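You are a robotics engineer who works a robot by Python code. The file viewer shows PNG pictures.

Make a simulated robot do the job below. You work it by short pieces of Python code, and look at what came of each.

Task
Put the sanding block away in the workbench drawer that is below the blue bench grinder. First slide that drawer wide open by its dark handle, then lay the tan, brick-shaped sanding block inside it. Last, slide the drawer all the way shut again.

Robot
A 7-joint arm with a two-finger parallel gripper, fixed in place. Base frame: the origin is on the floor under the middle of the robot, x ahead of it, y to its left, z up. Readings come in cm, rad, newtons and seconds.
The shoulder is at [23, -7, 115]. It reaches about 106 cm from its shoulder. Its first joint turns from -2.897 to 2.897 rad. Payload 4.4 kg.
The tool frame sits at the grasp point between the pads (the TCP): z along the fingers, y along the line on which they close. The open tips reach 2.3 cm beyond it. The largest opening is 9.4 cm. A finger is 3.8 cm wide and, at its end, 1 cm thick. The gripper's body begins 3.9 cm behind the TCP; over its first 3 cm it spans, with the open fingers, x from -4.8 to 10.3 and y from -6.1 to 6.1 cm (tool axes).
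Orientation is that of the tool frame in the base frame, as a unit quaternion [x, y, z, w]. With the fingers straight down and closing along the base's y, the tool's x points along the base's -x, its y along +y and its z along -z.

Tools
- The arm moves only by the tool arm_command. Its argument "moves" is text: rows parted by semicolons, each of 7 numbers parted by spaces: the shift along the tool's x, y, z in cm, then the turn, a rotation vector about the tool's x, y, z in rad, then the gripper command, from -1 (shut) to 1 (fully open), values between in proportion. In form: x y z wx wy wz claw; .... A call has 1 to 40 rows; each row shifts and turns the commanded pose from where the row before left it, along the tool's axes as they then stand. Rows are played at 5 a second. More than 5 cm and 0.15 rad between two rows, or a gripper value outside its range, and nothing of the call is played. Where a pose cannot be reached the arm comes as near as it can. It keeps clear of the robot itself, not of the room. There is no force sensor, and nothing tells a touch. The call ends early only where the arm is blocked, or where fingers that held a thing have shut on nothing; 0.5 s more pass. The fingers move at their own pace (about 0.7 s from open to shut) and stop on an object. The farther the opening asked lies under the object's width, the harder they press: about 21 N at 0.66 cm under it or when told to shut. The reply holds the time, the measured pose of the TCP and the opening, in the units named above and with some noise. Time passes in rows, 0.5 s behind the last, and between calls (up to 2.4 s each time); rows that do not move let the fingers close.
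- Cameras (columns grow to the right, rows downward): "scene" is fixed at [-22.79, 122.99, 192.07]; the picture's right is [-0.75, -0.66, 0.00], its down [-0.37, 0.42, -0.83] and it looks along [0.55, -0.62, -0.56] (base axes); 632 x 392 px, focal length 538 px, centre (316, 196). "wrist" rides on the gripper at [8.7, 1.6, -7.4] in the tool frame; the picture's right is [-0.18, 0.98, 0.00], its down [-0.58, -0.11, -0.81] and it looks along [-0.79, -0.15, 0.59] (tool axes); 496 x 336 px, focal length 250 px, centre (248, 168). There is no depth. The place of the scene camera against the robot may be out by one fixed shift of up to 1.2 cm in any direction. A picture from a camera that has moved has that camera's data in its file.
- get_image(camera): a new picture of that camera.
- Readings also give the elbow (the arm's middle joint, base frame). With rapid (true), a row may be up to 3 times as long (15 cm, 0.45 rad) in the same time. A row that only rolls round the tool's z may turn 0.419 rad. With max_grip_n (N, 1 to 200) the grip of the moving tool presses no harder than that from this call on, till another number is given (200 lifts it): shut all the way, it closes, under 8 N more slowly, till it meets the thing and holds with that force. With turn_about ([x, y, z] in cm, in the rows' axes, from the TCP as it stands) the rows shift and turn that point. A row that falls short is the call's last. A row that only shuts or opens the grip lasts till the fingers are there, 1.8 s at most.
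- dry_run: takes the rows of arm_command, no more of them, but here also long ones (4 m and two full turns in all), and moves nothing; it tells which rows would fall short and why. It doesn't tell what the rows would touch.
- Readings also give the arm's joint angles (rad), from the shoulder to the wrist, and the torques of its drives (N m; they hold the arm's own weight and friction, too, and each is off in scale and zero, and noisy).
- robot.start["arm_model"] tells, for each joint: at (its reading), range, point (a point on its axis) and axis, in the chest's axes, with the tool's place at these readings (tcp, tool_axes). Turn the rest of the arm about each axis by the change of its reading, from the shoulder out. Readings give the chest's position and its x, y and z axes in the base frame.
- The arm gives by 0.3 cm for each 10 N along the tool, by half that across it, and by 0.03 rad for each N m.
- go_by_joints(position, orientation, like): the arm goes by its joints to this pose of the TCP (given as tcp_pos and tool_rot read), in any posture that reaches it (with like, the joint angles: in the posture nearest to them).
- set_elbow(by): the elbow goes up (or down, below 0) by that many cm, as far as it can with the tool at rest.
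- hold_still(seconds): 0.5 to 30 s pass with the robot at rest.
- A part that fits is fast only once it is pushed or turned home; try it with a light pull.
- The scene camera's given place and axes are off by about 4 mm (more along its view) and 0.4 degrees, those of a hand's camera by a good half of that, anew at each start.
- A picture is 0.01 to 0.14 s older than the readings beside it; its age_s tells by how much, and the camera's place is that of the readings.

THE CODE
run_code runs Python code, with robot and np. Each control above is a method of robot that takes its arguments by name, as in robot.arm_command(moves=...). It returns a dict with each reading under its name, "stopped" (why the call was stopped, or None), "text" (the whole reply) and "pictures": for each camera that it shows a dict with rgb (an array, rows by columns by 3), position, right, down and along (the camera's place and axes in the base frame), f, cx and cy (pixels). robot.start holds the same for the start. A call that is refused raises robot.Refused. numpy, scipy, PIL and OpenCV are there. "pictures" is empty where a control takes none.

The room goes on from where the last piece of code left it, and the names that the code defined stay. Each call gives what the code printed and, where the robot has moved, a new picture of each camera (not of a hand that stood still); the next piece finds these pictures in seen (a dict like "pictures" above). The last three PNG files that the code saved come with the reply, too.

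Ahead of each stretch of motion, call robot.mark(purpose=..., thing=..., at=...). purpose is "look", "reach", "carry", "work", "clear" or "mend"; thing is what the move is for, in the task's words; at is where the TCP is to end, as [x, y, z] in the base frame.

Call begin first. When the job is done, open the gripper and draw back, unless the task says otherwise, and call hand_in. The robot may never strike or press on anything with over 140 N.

Request:
begin()

```text
The code runs in /workdir/runs/start0.
t: 0.0
tcp_pos: [42.66, 37.3, 118.37]
tool_rot: [0.0, 1.0, 0.0, -0.001]
finger_gap: 9.43
joint angles: [-1.178, 0.215, -0.024, 2.058, 0.007, 0.869, 1.148]
joint torques: [0.85, -12.84, -0.3, -8.47, 0.06, -0.12, 0.01]
elbow: [28.46, 5.81, 159.65]
chest position: [23.06, 0.03, 114.96]
chest axes: [[1.0, 0.0004, -0.001], [-0.0004, 1.0, -0.0004], [0.001, 0.0004, 1.0]]
at 0 s; pictures: scene, wrist
```

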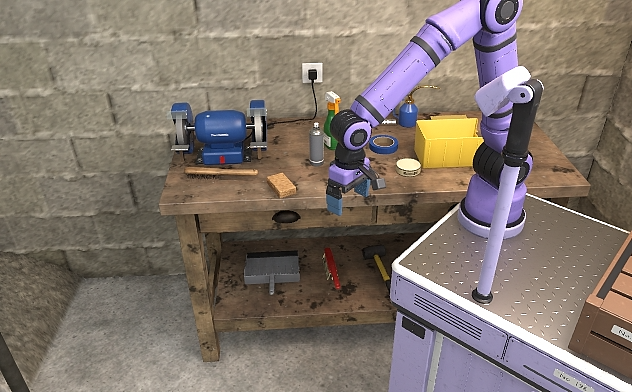

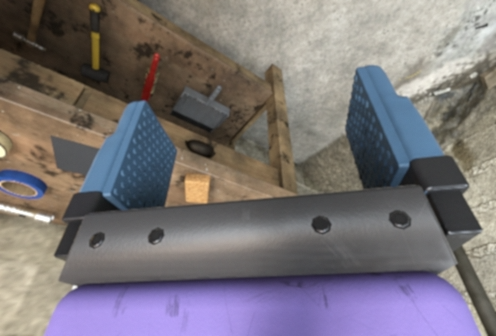

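```python
from PIL import Image
S=robot.start
print(S.keys())
for k,v in S.items():
    if k!='pictures': print(k,v)
for c,p in S['pictures'].items():
    print(c,{k:v for k,v in p.items() if k!='rgb'})
im=Image.fromarray(S['pictures']['scene']['rgb'])
im.crop((140,80,420,300)).resize((1400,1100),Image.BICUBIC).save('a.png')
im=Image.fromarray(S['pictures']['wrist']['rgb'])
im.resize((1488,1008),Image.BICUBIC).save('b.png')
```

```text
dict_keys(['stopped', 'text', 't', 'tcp_pos', 'tool_rot', 'finger_gap', 'joint angles', 'joint torques', 'elbow', 'chest position', 'chest axes', 'pictures', 'arm_model'])
stopped None
text t: 0.0
tcp_pos: [42.66, 37.3, 118.37]
tool_rot: [0.0, 1.0, 0.0, -0.001]
finger_gap: 9.43
joint angles: [-1.178, 0.215, -0.024, 2.058, 0.007, 0.869, 1.148]
joint torques: [0.85, -12.84, -0.3, -8.47, 0.06, -0.12, 0.01]
elbow: [28.46, 5.81, 159.65]
chest position: [23.06, 0.03, 114.96]
chest axes: [[1.0, 0.0004, -0.001], [-0.0004, 1.0, -0.0004], [0.001, 0.0004, 1.0]]
t 0.0
tcp_pos [42.66, 37.3, 118.37]
tool_rot [0.0, 1.0, 0.0, -0.001]
finger_gap 9.43
joint angles [-1.178, 0.215, -0.024, 2.058, 0.007, 0.869, 1.148]
joint torques [0.85, -12.84, -0.3, -8.47, 0.06, -0.12, 0.01]
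elbow [28.46, 5.81, 159.65]
chest position [23.06, 0.03, 114.96]
chest axes [[1.0, 0.0004, -0.001], [-0.0004, 1.0, -0.0004], [0.001, 0.0004, 1.0]]
arm_model {'at': [-1.17775, 0.2152, -0.02531, 2.05792, 0.00716, 0.86865, 1.14808], 'range': [[-2.86234, 2.86234], [-1.46608, 2.05949], [-2.56563, 2.56563], [0.03491, 2.56563], [-2.86234, 2.86234], [-2.00713, 2.00713], [-3.00197, 3.00197]], 'point': [[-0.1, -7.04, -15.95], [-0.11, -7.04, 0.05], [1.02, -4.29, 13.72], [5.32, 5.88, 44.73], [10.55, 17.57, 39.39], [19.37, 37.16, 21.24], [19.37, 37.17, 14.24]], 'axis': [[0.001, 0.0004, -1.0], [-0.9237, 0.383, -0.0008], [0.0808, 0.1969, 0.9771], [-0.914, 0.4057, -0.0061], [0.3136, 0.6966, -0.6453], [-0.9121, 0.4099, -0.0007], [0.0009, 0.0004, -1.0]], 'slides': [False, False, False, False, False, False, False], 'tcp': [19.38, 37.17, 3.54], 'tool_axes': [[-1.0, -0.0004, -0.0009], [-0.0004, 1.0, 0.0004], [0.0009, 0.0004, -1.0]]}
scene {'position': array([-22.79, 122.99, 192.07]), 'right': array([-0.749 , -0.6625,  0.    ]), 'down': array([-0.3731,  0.4218, -0.8264]), 'along': array([ 0.5475, -0.619 , -0.5631]), 'f': 538.5, 'cx': 316.0, 'cy': 196.0, 'age_s': 0.096}
wrist {'position': array([ 33.84,  38.91, 125.7 ]), 'right': array([ 0.1827,  0.9832, -0.0017]), 'down': array([ 0.5816, -0.1066,  0.8065]), 'along': array([ 0.7927, -0.1484, -0.5912]), 'f': 250.2, 'cx': 248.0, 'cy': 168.0, 'age_s': 0.12}
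at 0 s; pictures: a.png, b.png
```

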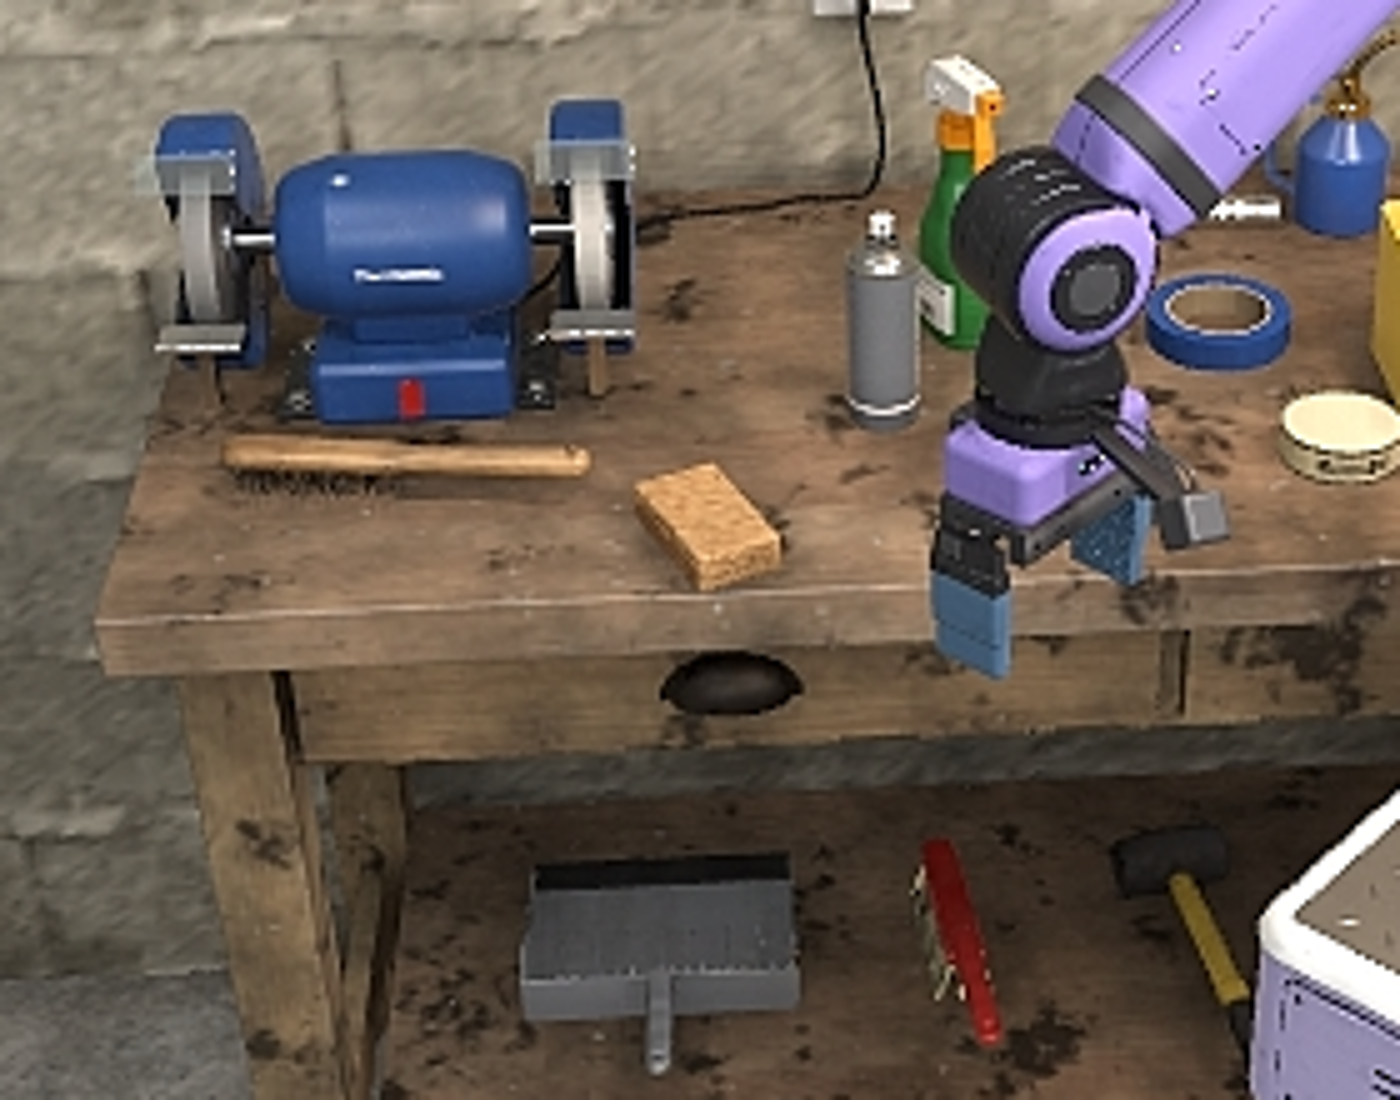

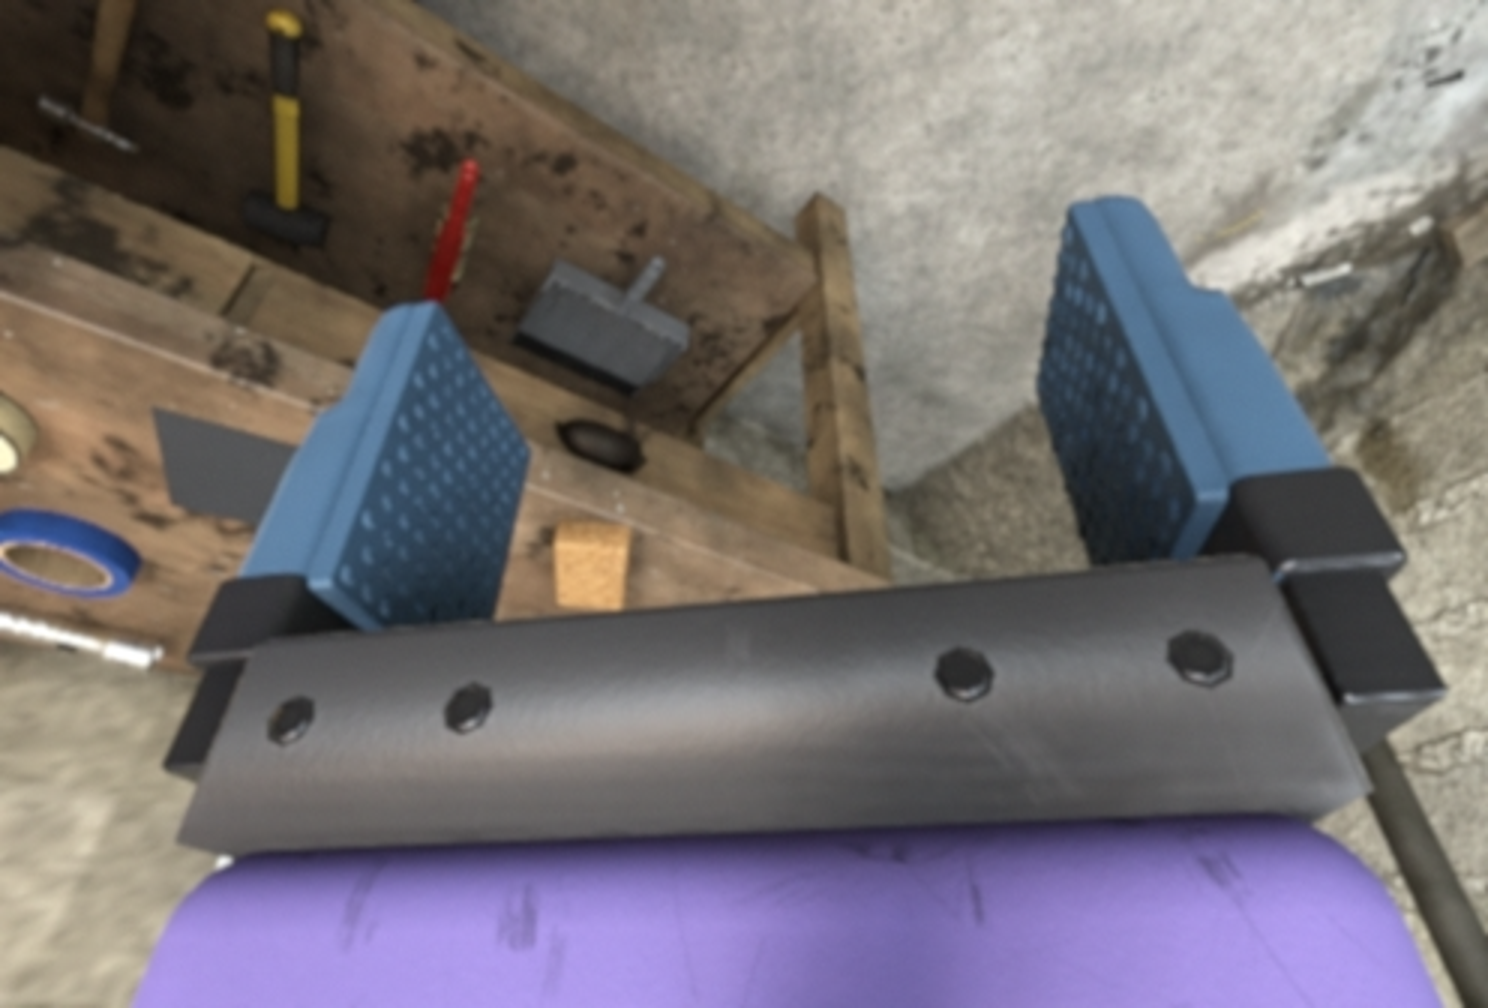

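```python
import cv2
from scipy.spatial.transform import Rotation as Rot
def avg(cam,n=6):
    ps=[robot.get_image(camera=cam)['pictures'][cam] for _ in range(n)]
    p=dict(ps[-1]); p['rgb']=np.mean([q['rgb'].astype(float) for q in ps],0).clip(0,255).astype(np.uint8)
    for k in ['position','right','down','along']:
        p[k]=np.mean([q[k] for q in ps],0)
    return p
def ray(p,u,v):
    d=np.array(p['along'])+np.array(p['right'])*(u-p['cx'])/p['f']+np.array(p['down'])*(v-p['cy'])/p['f']
    return np.array(p['position'],float),d/np.linalg.norm(d)
def proj(p,X):
    d=np.array(X,float)-p['position']
    z=d@p['along']
    return np.stack([p['cx']+p['f']*(d@p['right'])/z,p['cy']+p['f']*(d@p['down'])/z],-1)
def tri(*obs):
    A=np.zeros((3,3));b=np.zeros(3)
    for p,u,v in obs:
        o,d=ray(p,u,v);M=np.eye(3)-np.outer(d,d);A+=M;b+=M@o
    X=np.linalg.solve(A,b)
    return X.round(2),[(proj(p,X)-[u,v]).round(1) for p,u,v in obs]
def onz(p,u,v,z):
    o,d=ray(p,u,v);return o+d*(z-o[2])/d[2]
def zoom(p,box,s,name,gamma=1.0,grid=10,pts=None):
    x0,y0,x1,y1=box
    a=p['rgb'][y0:y1,x0:x1]
    a=(255*(a/255.)**gamma).astype(np.uint8)
    a=cv2.resize(a,None,fx=s,fy=s,interpolation=cv2.INTER_CUBIC)
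    if grid:
        for x in range((x0//grid+1)*grid,x1,grid):
            X=int((x-x0)*s);cv2.line(a,(X,0),(X,10),(255,255,0),1);cv2.putText(a,str(x),(X-12,22),0,0.4,(255,255,0),1)
            for y in range((y0//grid+1)*grid,y1,grid):
                cv2.circle(a,(X,int((y-y0)*s)),1,(0,255,255),-1)
        for y in range((y0//grid+1)*grid,y1,grid):
            Y=int((y-y0)*s);cv2.line(a,(0,Y),(10,Y),(255,255,0),1);cv2.putText(a,str(y),(12,Y+4),0,0.4,(255,255,0),1)
    if pts is not None:
        for q in proj(p,np.array(pts)):
            cv2.circle(a,(int((q[0]-x0)*s),int((q[1]-y0)*s)),2,(255,0,0),-1)
    Image.fromarray(a).save(name)
s0=avg('scene');w0=avg('wrist')
zoom(s0,(250,160,330,240),13,'a.png',0.6)
zoom(w0,(160,120,250,210),12,'b.png',0.6)
print(w0['position'])
```

```text
[ 33.84  38.91 125.7 ]
at 0 s; pictures: a.png, b.png
```

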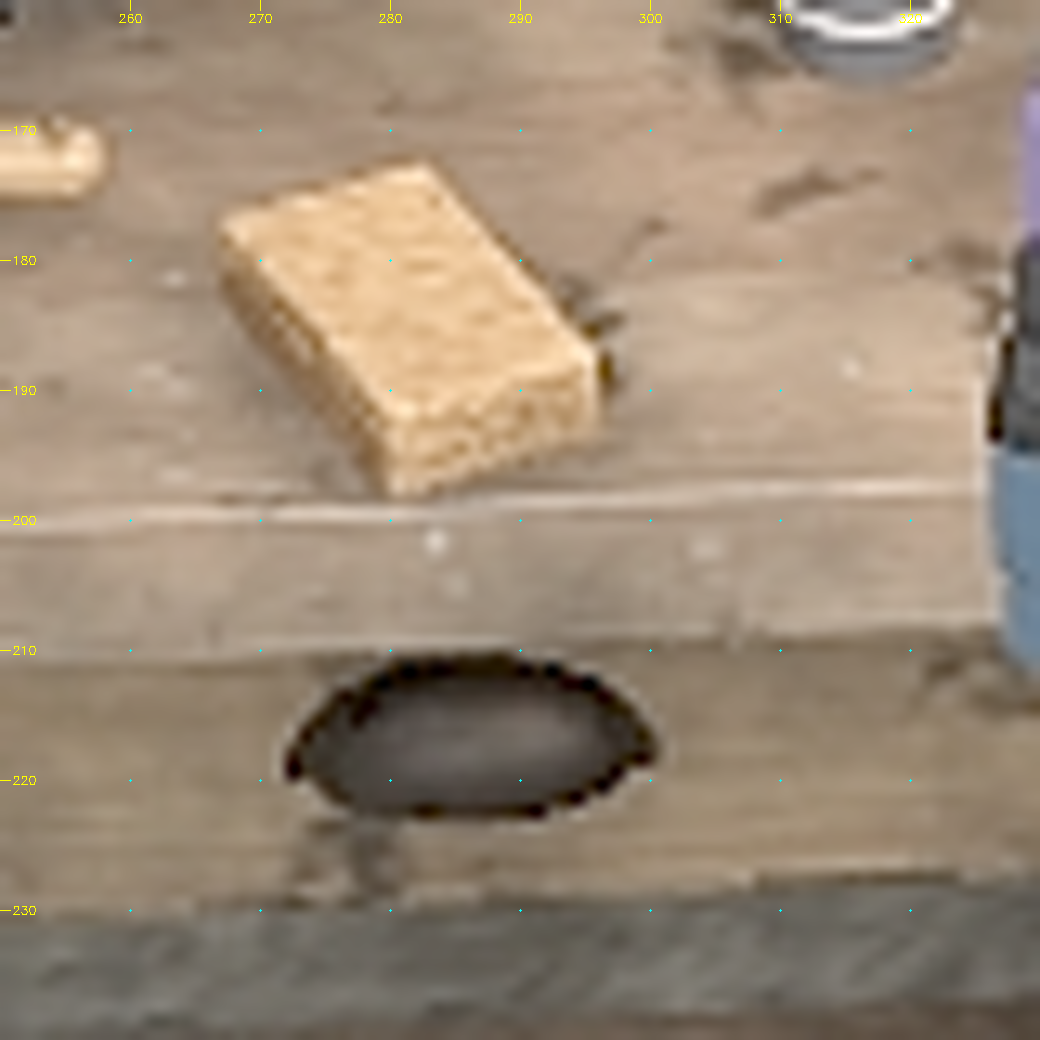

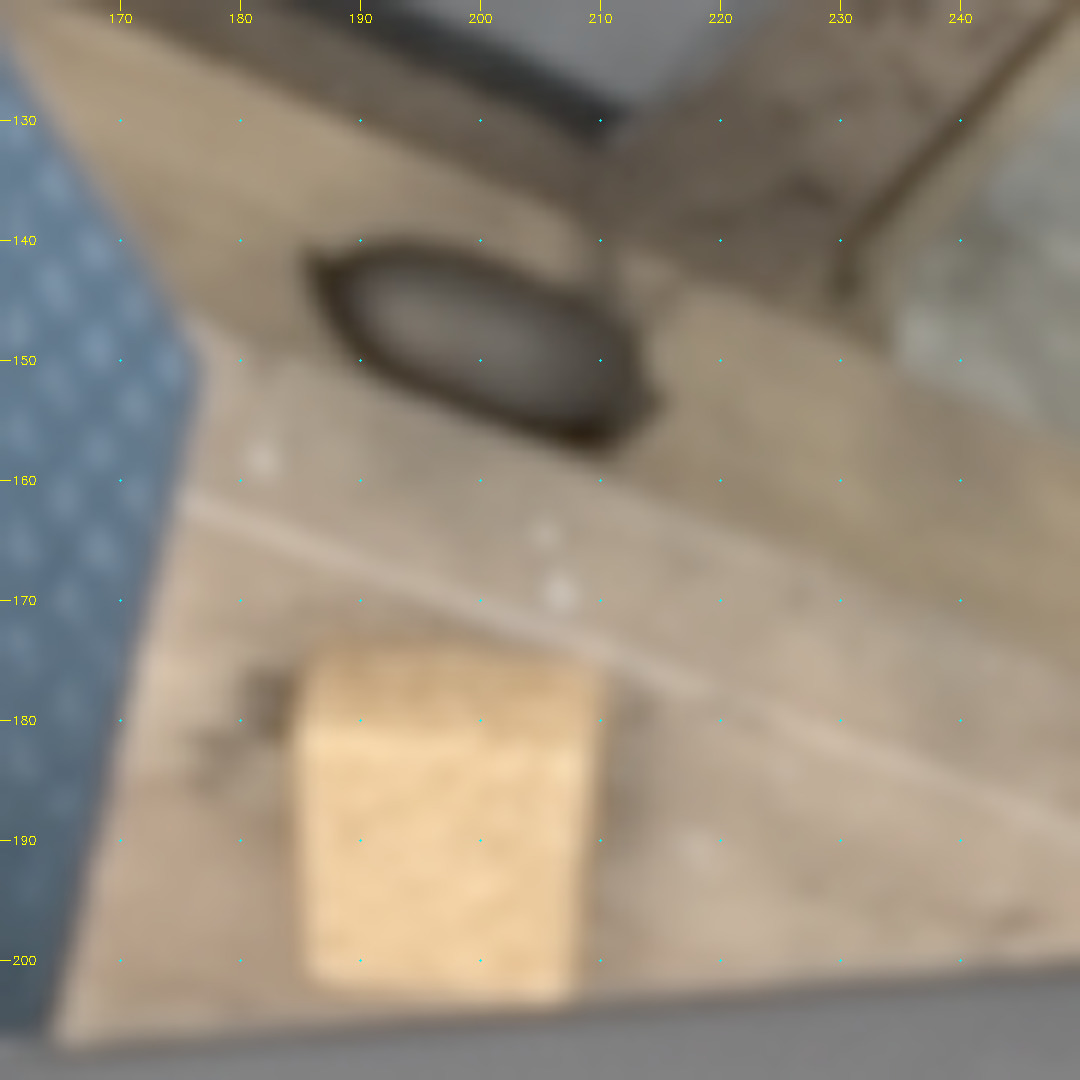

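```python
pairs={'hL':((272,219.5),(215.3,153.5)),'hR':((300.7,218),(185.3,141.5)),
'spot1':((283.5,201.6),(206.6,169.4)),'spot2':((304.3,202.1),(181.8,158.2)),'spot3':((285,204.7),(205.3,164.4)),
'bFLtop':((280.2,192),(210,182.6)),'bFRtop':((296,187.2),(184.6,181)),'bBRtop':((282.7,172.5),(185.8,202.3)),'bBLtop':((266.8,176.8),(207.6,204)),
'bFLbot':((280.3,198.4),(210.4,175.4)),'bFRbot':((296,193),(185.6,174)),'spot4':((263.4,181.4),(218.2,190.7))}
for k,(a,b) in pairs.items(): print(k,*tri((s0,*a),(w0,*b)))
zoom(s0,(150,90,400,290),5,'a.png',0.7,grid=20)
zoom(s0,(350,90,632,392),4,'c.png',0.7,grid=20)
zoom(w0,(0,0,320,230),4,'b.png',0.7,grid=20)
```

```text
hL [91.09 17.83 76.45] [array([0.3, 0.8]), array([-0.1,  1. ])]
hR [82.91 11.52 77.68] [array([0.3, 0.7]), array([-0.,  1.])]
spot1 [84.42 18.29 87.45] [array([0.2, 1.2]), array([-0.3,  1.5])]
spot2 [79.19 13.52 87.14] [array([0.3, 1.2]), array([-0.3,  1.7])]
spot3 [84.13 17.88 86.03] [array([0.3, 1.3]), array([-0.3,  1.7])]
bFLtop [84.6  19.5  91.74] [array([0.2, 1.6]), array([-0.6,  2. ])]
bFRtop [83.51 13.05 91.07] [array([0.1, 1.2]), array([-0.6,  1.6])]
bBRtop [93.42  9.45 91.38] [array([-0.1,  0.8]), array([-0.5,  0.9])]
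bBLtop [95.34 15.38 91.54] [array([-0.1,  0.9]), array([-0.5,  1. ])]
bFLbot [84.82 19.36 89.18] [array([0.2, 1.1]), array([-0.4,  1.4])]
bFRbot [83.66 12.94 88.68] [array([0.1, 1. ]), array([-0.4,  1.2])]
spot4 [93.55 18.59 90.17] [array([0.5, 5.2]), array([-1.8,  6.2])]
at 0 s; pictures: a.png, c.png, b.png
```

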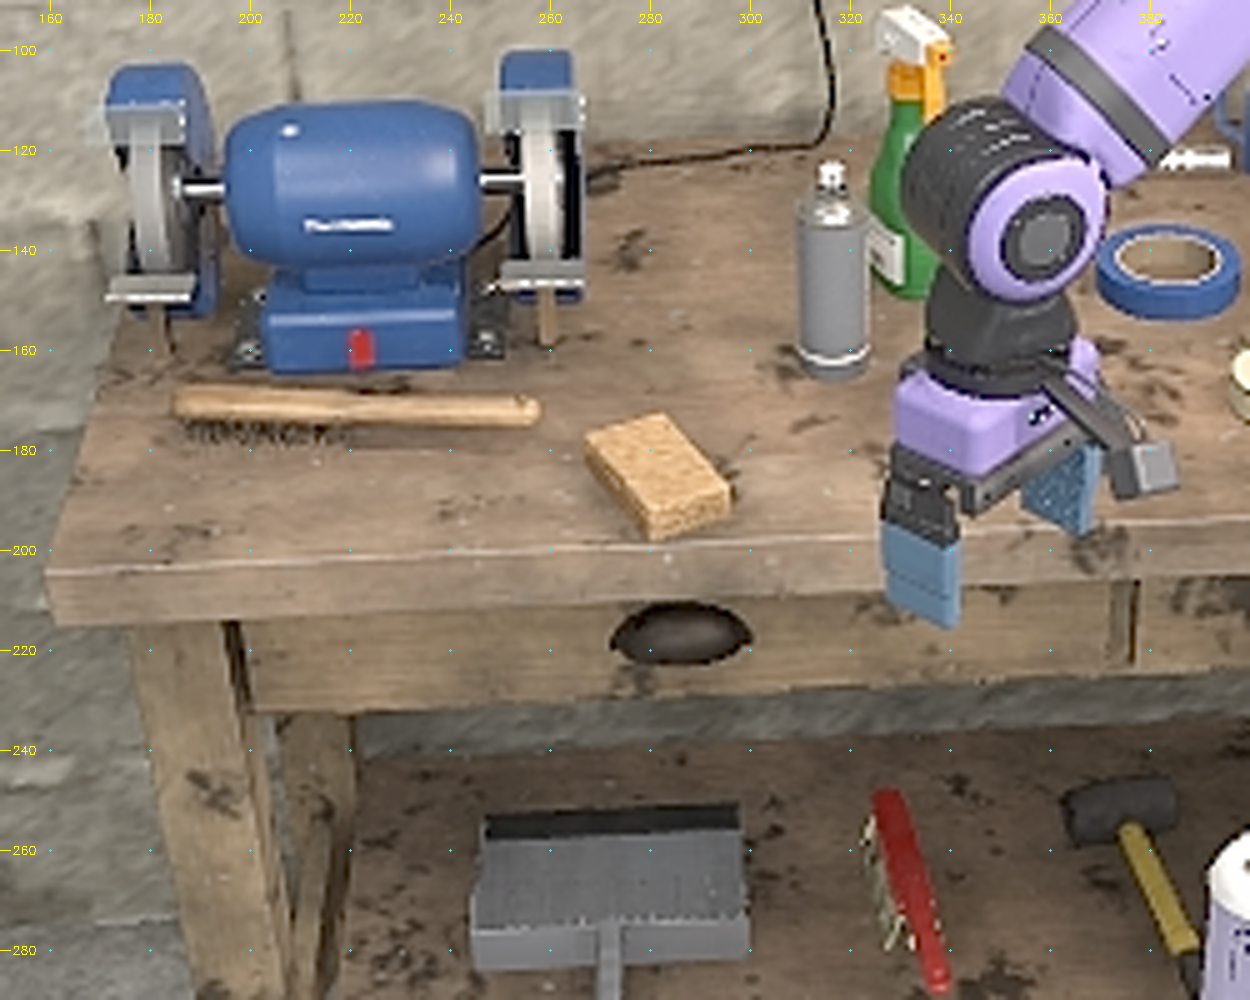

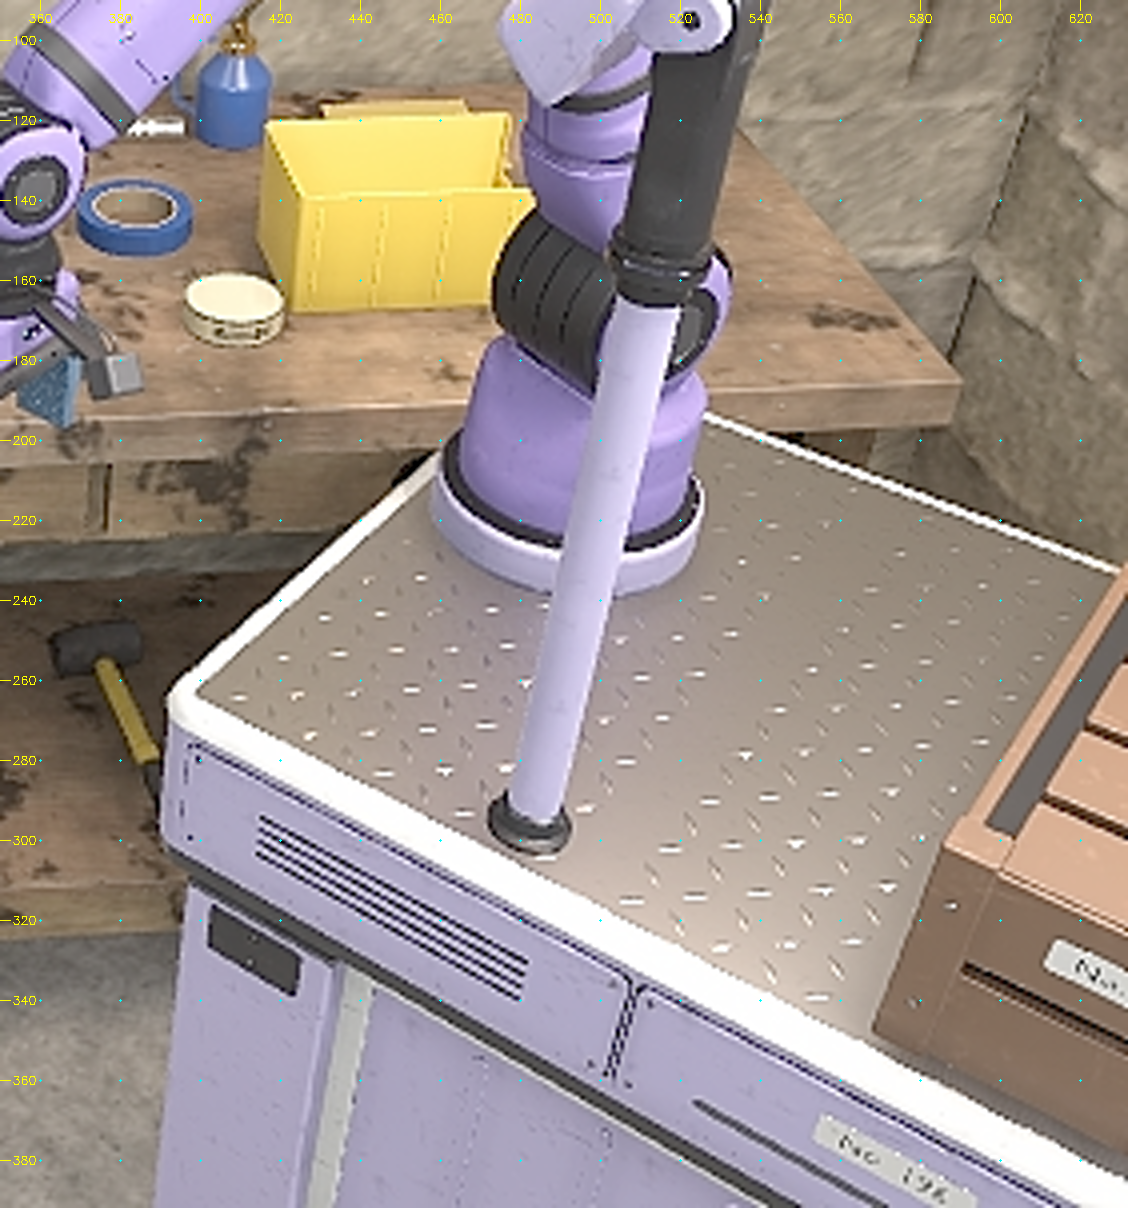

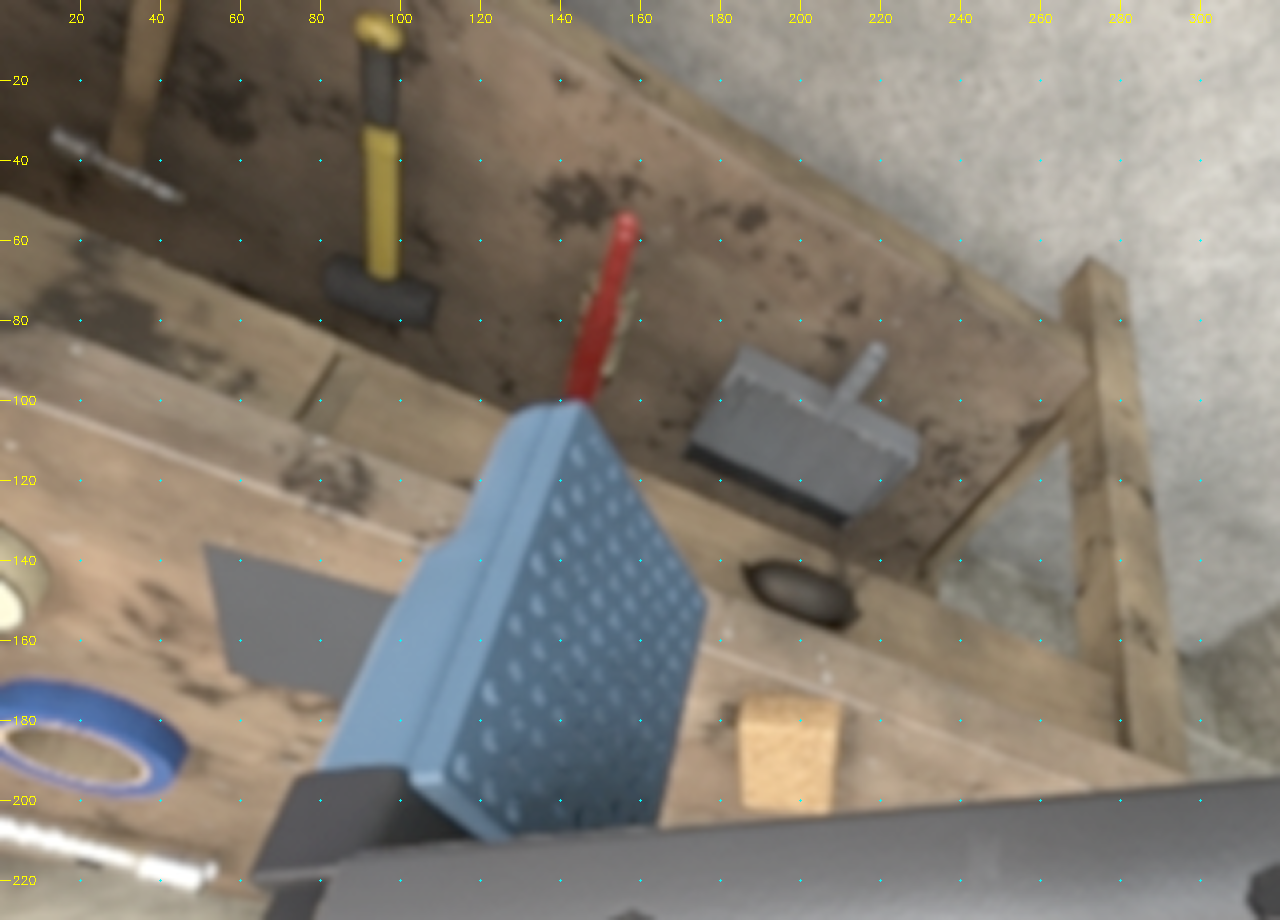

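```python
for z in (88,89,90):
    a=onz(s0,159.5,204.3,z);b=onz(s0,590,185,z);c=onz(s0,280,199.5,z)
    print(z,a,b,c,np.degrees(np.arctan2(*(a-b)[[1,0]])),np.linalg.norm(a-b))
    a=onz(w0,0,97,z);b=onz(w0,250,189,z);print(a,b,np.degrees(np.arctan2(*(b-a)[[1,0]])))
print('cart',[onz(s0,*q,99).round(1) for q in [(392,264),(460,203),(526,193),(632,231),(632,384)]])
print('leg foot',onz(s0,203,361,0),onz(s0,219,361,0),onz(w0,272,64,0),onz(w0,281,69,0))
# finger tips
tcp=np.array(S['tcp_pos']);Rm=Rot.from_quat(S['tool_rot']).as_matrix()
pts=[tcp+Rm@[x,y,2.3] for x in(-1.9,1.9) for y in(-5.7,-4.7,4.7,5.7)]
zoom(s0,(310,140,400,225),12,'a.png',0.7,pts=pts+[w0['position']])
zoom(w0,(0,0,496,336),3,'b.png',0.7,grid=20,pts=pts)
```

```text
88 [114.45947792  47.09114864  88.        ] [ 10.364643   -60.81421886  88.        ] [86.16361628 18.27969711 88.        ] 46.0297345238883 149.93099410466561
[ 54.41175269 -11.4273367   88.        ] [94.54461701 28.14503173 88.        ] 44.59709647350061
89 [113.14065907  47.82045441  89.        ] [ 10.04606278 -59.04805936  89.        ] [85.11669001 19.28584973 89.        ] 46.0297345238883 148.49031961533473
[ 53.86608286 -10.09212883  89.        ] [92.93441497 28.43057465 89.        ] 44.59709647350062
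90 [111.82184022  48.54976018  90.        ] [  9.72748257 -57.28189987  90.        ] [84.06976375 20.29200234 90.        ] 46.0297345238883 147.04964512600384
[53.32041303 -8.75692096 90.        ] [91.32421293 28.71611758 90.        ] 44.59709647350062
cart [array([32.2, 31.1, 99. ]), array([32.7, -5.2, 99. ]), array([ 20.1, -23.6,  99. ]), array([-10.2, -24.9,  99. ]), array([-25.2,  28.9,  99. ])]
leg foot [1.16113331e+02 4.04653093e+01 2.84217094e-14] [110.87710792  35.83380373   0.        ] [110.95756971  37.58352866   0.        ] [114.82917525  42.14843613   0.        ]
at 0 s; pictures: a.png, b.png
```

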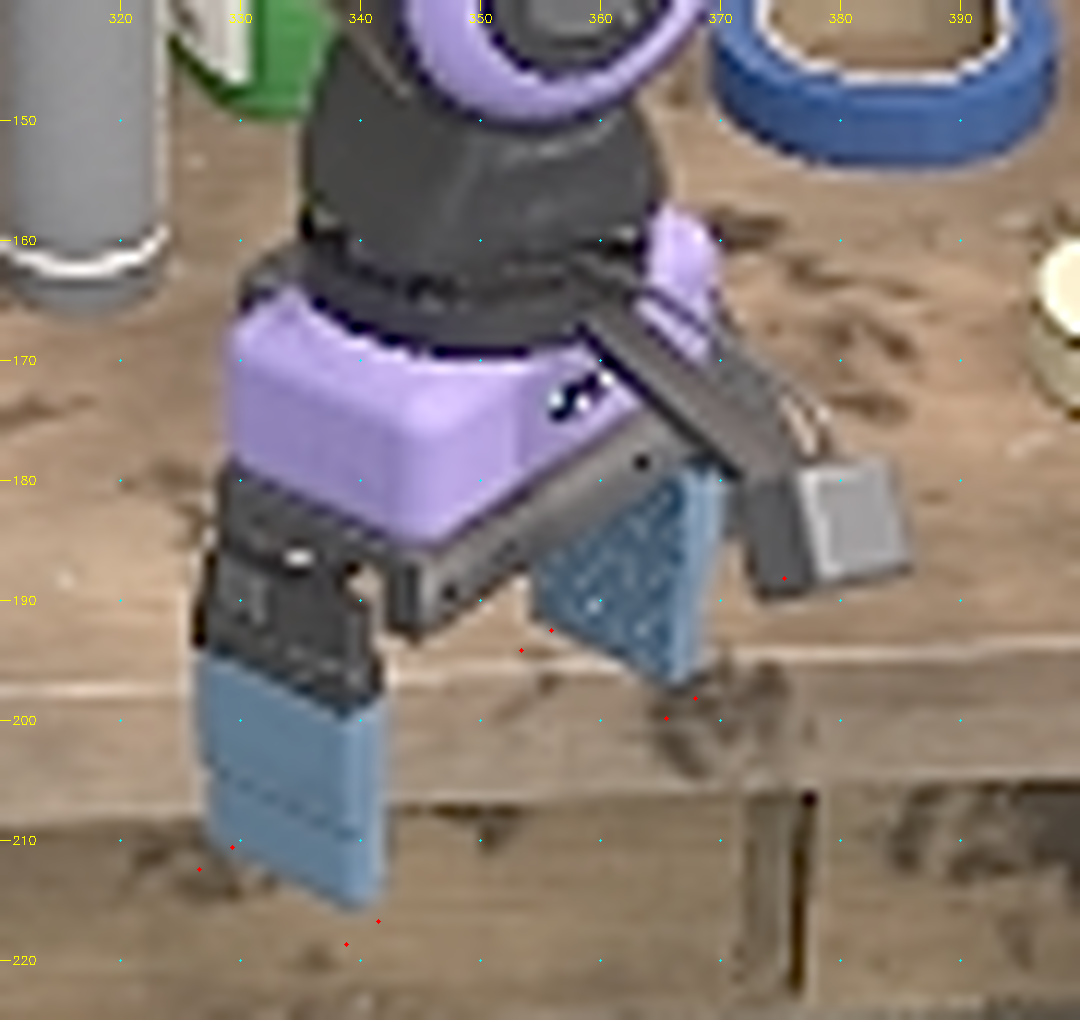

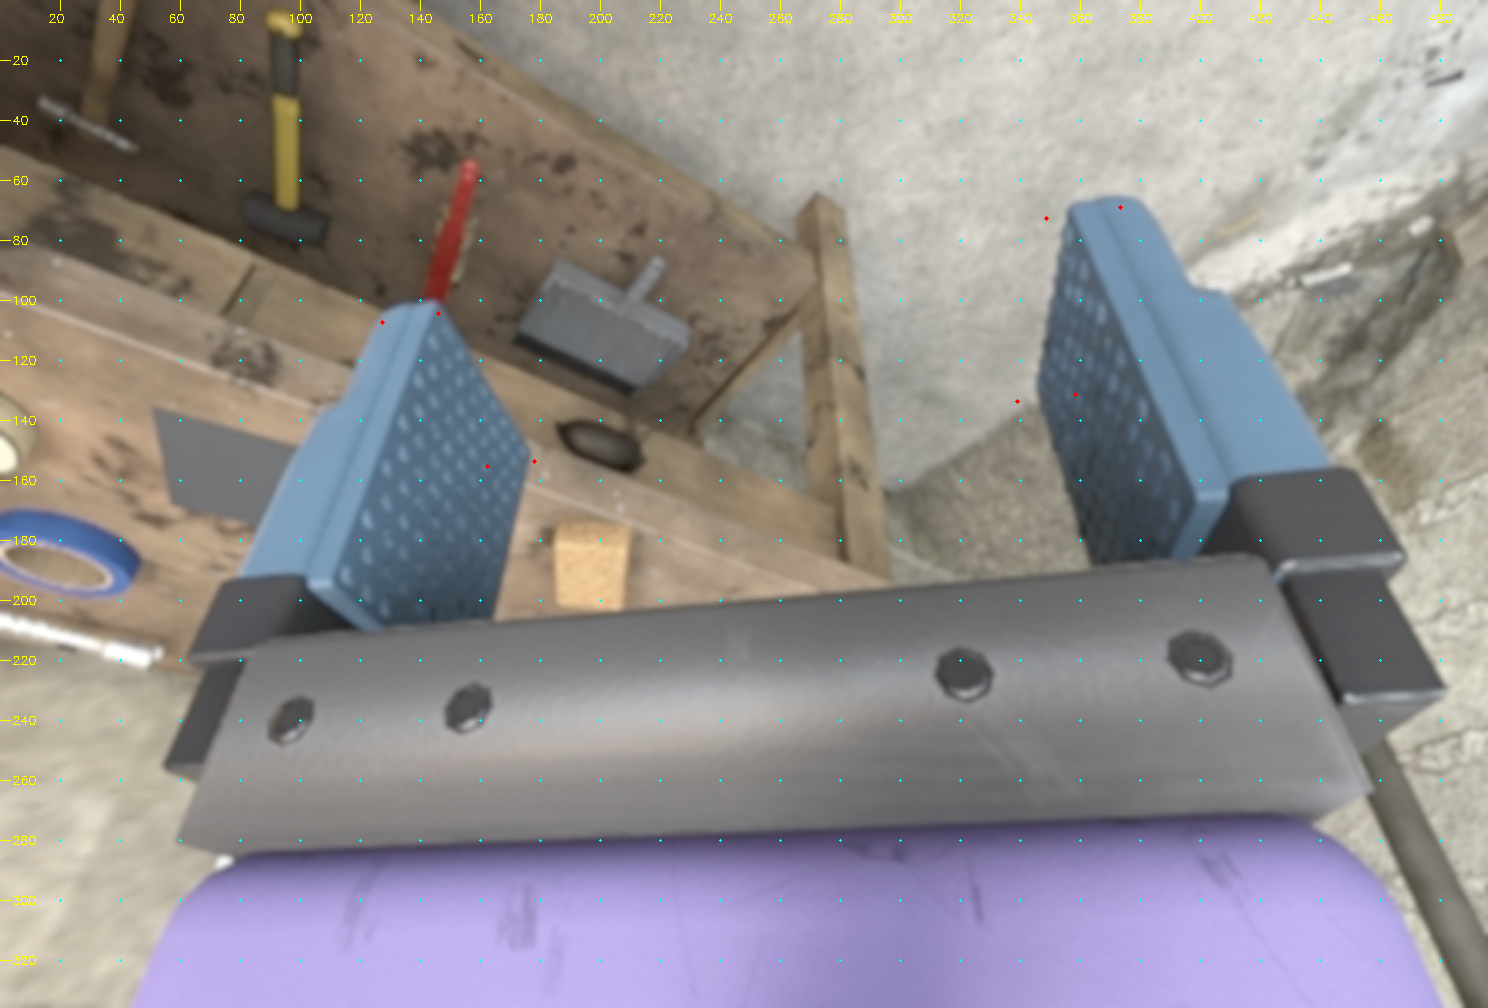

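```python
from scipy.spatial.transform import Slerp
from scipy.interpolate import CubicSpline
ang=np.radians(45.3)
U=np.array([np.cos(ang),np.sin(ang),0]);N=np.array([-np.sin(ang),np.cos(ang),0]);Z=np.array([0,0,1.])
def B(u,n,z): return U*u+N*n+Z*z
def toB(X): X=np.array(X);return np.array([X@U,X@N,X[2]]).round(2)
def frame(z,x):
    z=np.array(z,float);z/=np.linalg.norm(z);x=np.array(x,float);x-=z*(x@z);x/=np.linalg.norm(x)
    return Rot.from_matrix(np.stack([x,np.cross(z,x),z],1))
def g_of(gap): return float(np.clip(gap/9.4*2-1,-1,1))
def rows_from(p0,R0,poses):
    out=[];p=np.array(p0,float);R=R0
    for q,Q,g in poses:
        d=R.inv().apply(q-p);w=(R.inv()*Q).as_rotvec()
        assert np.linalg.norm(d)<=4.99 and np.linalg.norm(w)<=0.149,(d,w)
        out.append(' '.join('%.4f'%v for v in [*d,*w])+' %.3f'%g);p=np.array(q);R=Q
    return '; '.join(out)
def ease(n,a=0.3):
    t=(np.arange(n)+.5)/n
    v=np.minimum(1,np.minimum(t,1-t)/a);v=np.sin(v*np.pi/2)
    return np.cumsum(v)/v.sum()
def bez(P,s):
    P=[np.array(p,float) for p in P]
    while len(P)>1: P=[a*(1-s)+b*s for a,b in zip(P[:-1],P[1:])]
    return P[0]
def curve(P,R0,R1,g0,g1,n,rs=(0,1),gs=(0,1),a=0.3):
    ss=np.linspace(0,1,400);pts=np.array([bez(P,s) for s in ss])
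    L=np.r_[0,np.cumsum(np.linalg.norm(np.diff(pts,axis=0),axis=1))];L/=L[-1]
    w=(R0.inv()*R1).as_rotvec();out=[]
    for e in ease(n,a):
        s=np.interp(e,L,ss)
        r=np.clip((e-rs[0])/(rs[1]-rs[0]),0,1);g=np.clip((e-gs[0])/(gs[1]-gs[0]),0,1)
        out.append((bez(P,s),R0*Rot.from_rotvec(w*r),g0+(g1-g0)*g))
    return out
def fixs(p):
    p=dict(p);p['position']=np.array(p['position'])-0.17*np.array(p['right'])+0.65*np.array(p['down']);return p
s0f=fixs(s0)
for k,(a,b) in pairs.items():
    X,r=tri((s0f,*a),(w0,*b));print(k,toB(X),r)
cp=np.array(S['tcp_pos']);cR=Rot.from_quat(S['tool_rot'])
print(toB(cp))
Rh=frame(-N,-U)
pre=B(71.6,-38,78.8)
path=curve([cp,B(66,-18,95),B(71.6,-26,78.8),pre],cR,Rh,1,g_of(6.5),20,rs=(0,0.9))
mv=rows_from(cp,cR,path)
print(robot.dry_run(moves=mv)['text'])
print(robot.dry_run(moves=mv+'; 0 0 11 0 0 0 0; 0 0 -15 0 0 0 0; 0 0 -15 0 0 0 0; 0 0 -10 0 0 0 0')['text'])
```

```text
hL [ 77.05 -52.88  75.49] [array([0. , 0.1]), array([-0. ,  0.1])]
hR [ 66.76 -51.93  76.37] [array([0., 0.]), array([-0. ,  0.1])]
spot1 [ 72.62 -47.67  86.68] [array([0.1, 0.3]), array([-0.1,  0.4])]
spot2 [ 65.53 -47.61  86.13] [array([0.1, 0.4]), array([-0.1,  0.6])]
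spot3 [ 72.14 -47.82  85.18] [array([0.1, 0.4]), array([-0.1,  0.6])]
bFLtop [ 73.59 -46.78  91.11] [array([0.1, 0.6]), array([-0.3,  0.8])]
bFRtop [ 68.2  -50.58  90.42] [array([0. , 0.3]), array([-0.2,  0.4])]
bBRtop [ 72.57 -59.81  90.97] [array([ 0. , -0.1]), array([ 0.1, -0.1])]
bBLtop [ 78.16 -57.06  91.09] [array([ 0., -0.]), array([-0., -0.])]
bFLbot [ 73.66 -47.11  88.47] [array([0. , 0.2]), array([-0.1,  0.2])]
bFRbot [ 68.24 -50.89  87.93] [array([0., 0.]), array([-0. ,  0.1])]
spot4 [ 79.25 -53.76  89.56] [array([0.4, 4.3]), array([-1.5,  5.1])]
[ 56.52  -4.09 118.37]
every row is in reach
every row is in reach
at 0 s; pictures: scene, wrist
```

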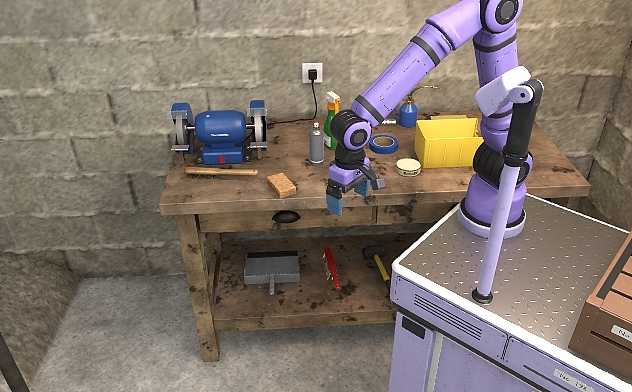

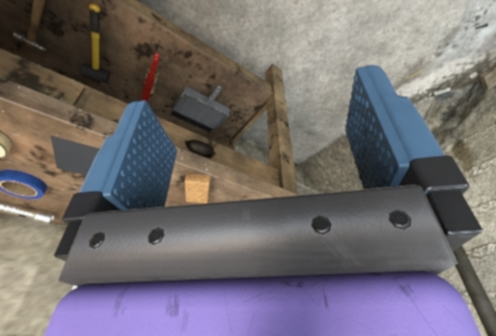

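```python
def show(r):
    print(r['stopped'],'t',r['t'],'B',toB(r['tcp_pos']),'cmd',toB(cp),'gap',r['finger_gap'],'rot err',(cR.inv()*Rot.from_quat(r['tool_rot'])).as_rotvec().round(3))
    print(' q',r['joint angles'],'tau',r['joint torques'],'elbow',r['elbow'])
def play(path,**kw):
    global cp,cR,cg,last
    mv=rows_from(cp,cR,path)
    r=robot.arm_command(moves=mv,**kw)
    cp,cR,cg=np.array(path[-1][0]),path[-1][1],path[-1][2]
    last=r;show(r);return r
pre=B(71.8,-42,77.8)
path=curve([cp,B(67,-16,96),B(71.8,-26,77.8),pre],cR,Rh,1,g_of(6.5),20,rs=(0,0.92),a=0.25)
robot.mark(purpose='reach',thing='dark handle of the drawer below the bench grinder',at=B(71.8,-49.8,77.8).round(1).tolist())
r=play(path)
print(r['text'])
```

```text
None t 5.1 B [ 71.81 -42.12  78.09] cmd [ 71.8 -42.   77.8] gap 6.6 rot err [0.001 0.003 0.001]
 q [-1.18, 1.573, -0.611, 1.477, -1.056, 1.054, 1.218] tau [0.89, -23.78, -9.05, -1.49, -0.49, 0.68, 0.02] elbow [42.97, 35.34, 111.39]
t: 5.1
tcp_pos: [80.45, 21.41, 78.09]
tool_rot: [-0.271, 0.653, -0.653, 0.272]
finger_gap: 6.6
joint angles: [-1.18, 1.573, -0.611, 1.477, -1.056, 1.054, 1.218]
joint torques: [0.89, -23.78, -9.05, -1.49, -0.49, 0.68, 0.02]
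elbow: [42.97, 35.34, 111.39]
joints allow a turn about the tool's z of: [2.094, -4.189]
chest position: [23.1, 0.06, 114.95]
chest axes: [[1.0, -0.0001, -0.0013], [0.0001, 1.0, -0.0007], [0.0013, 0.0007, 1.0]]
at 5 s; pictures: scene, wrist
```

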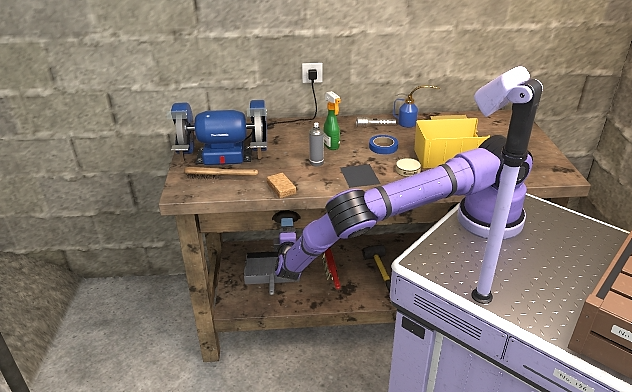

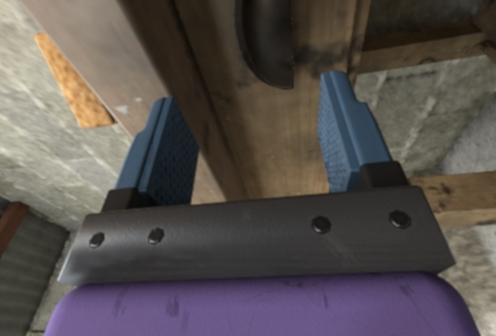

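```python
s1=fixs(avg('scene'));w1=avg('wrist')
r=robot.get_image(camera='wrist');print(r['text'])
print(toB(w1['position']))
zoom(w1,(200,0,380,140),7,'a.png',0.5)
zoom(w1,(0,0,200,160),6,'b.png',0.7)
zoom(s1,(250,190,340,290),10,'c.png',0.7)
```

```text
taken
[ 62.96 -34.79  76.19]
at 5 s; pictures: a.png, b.png, c.png
```

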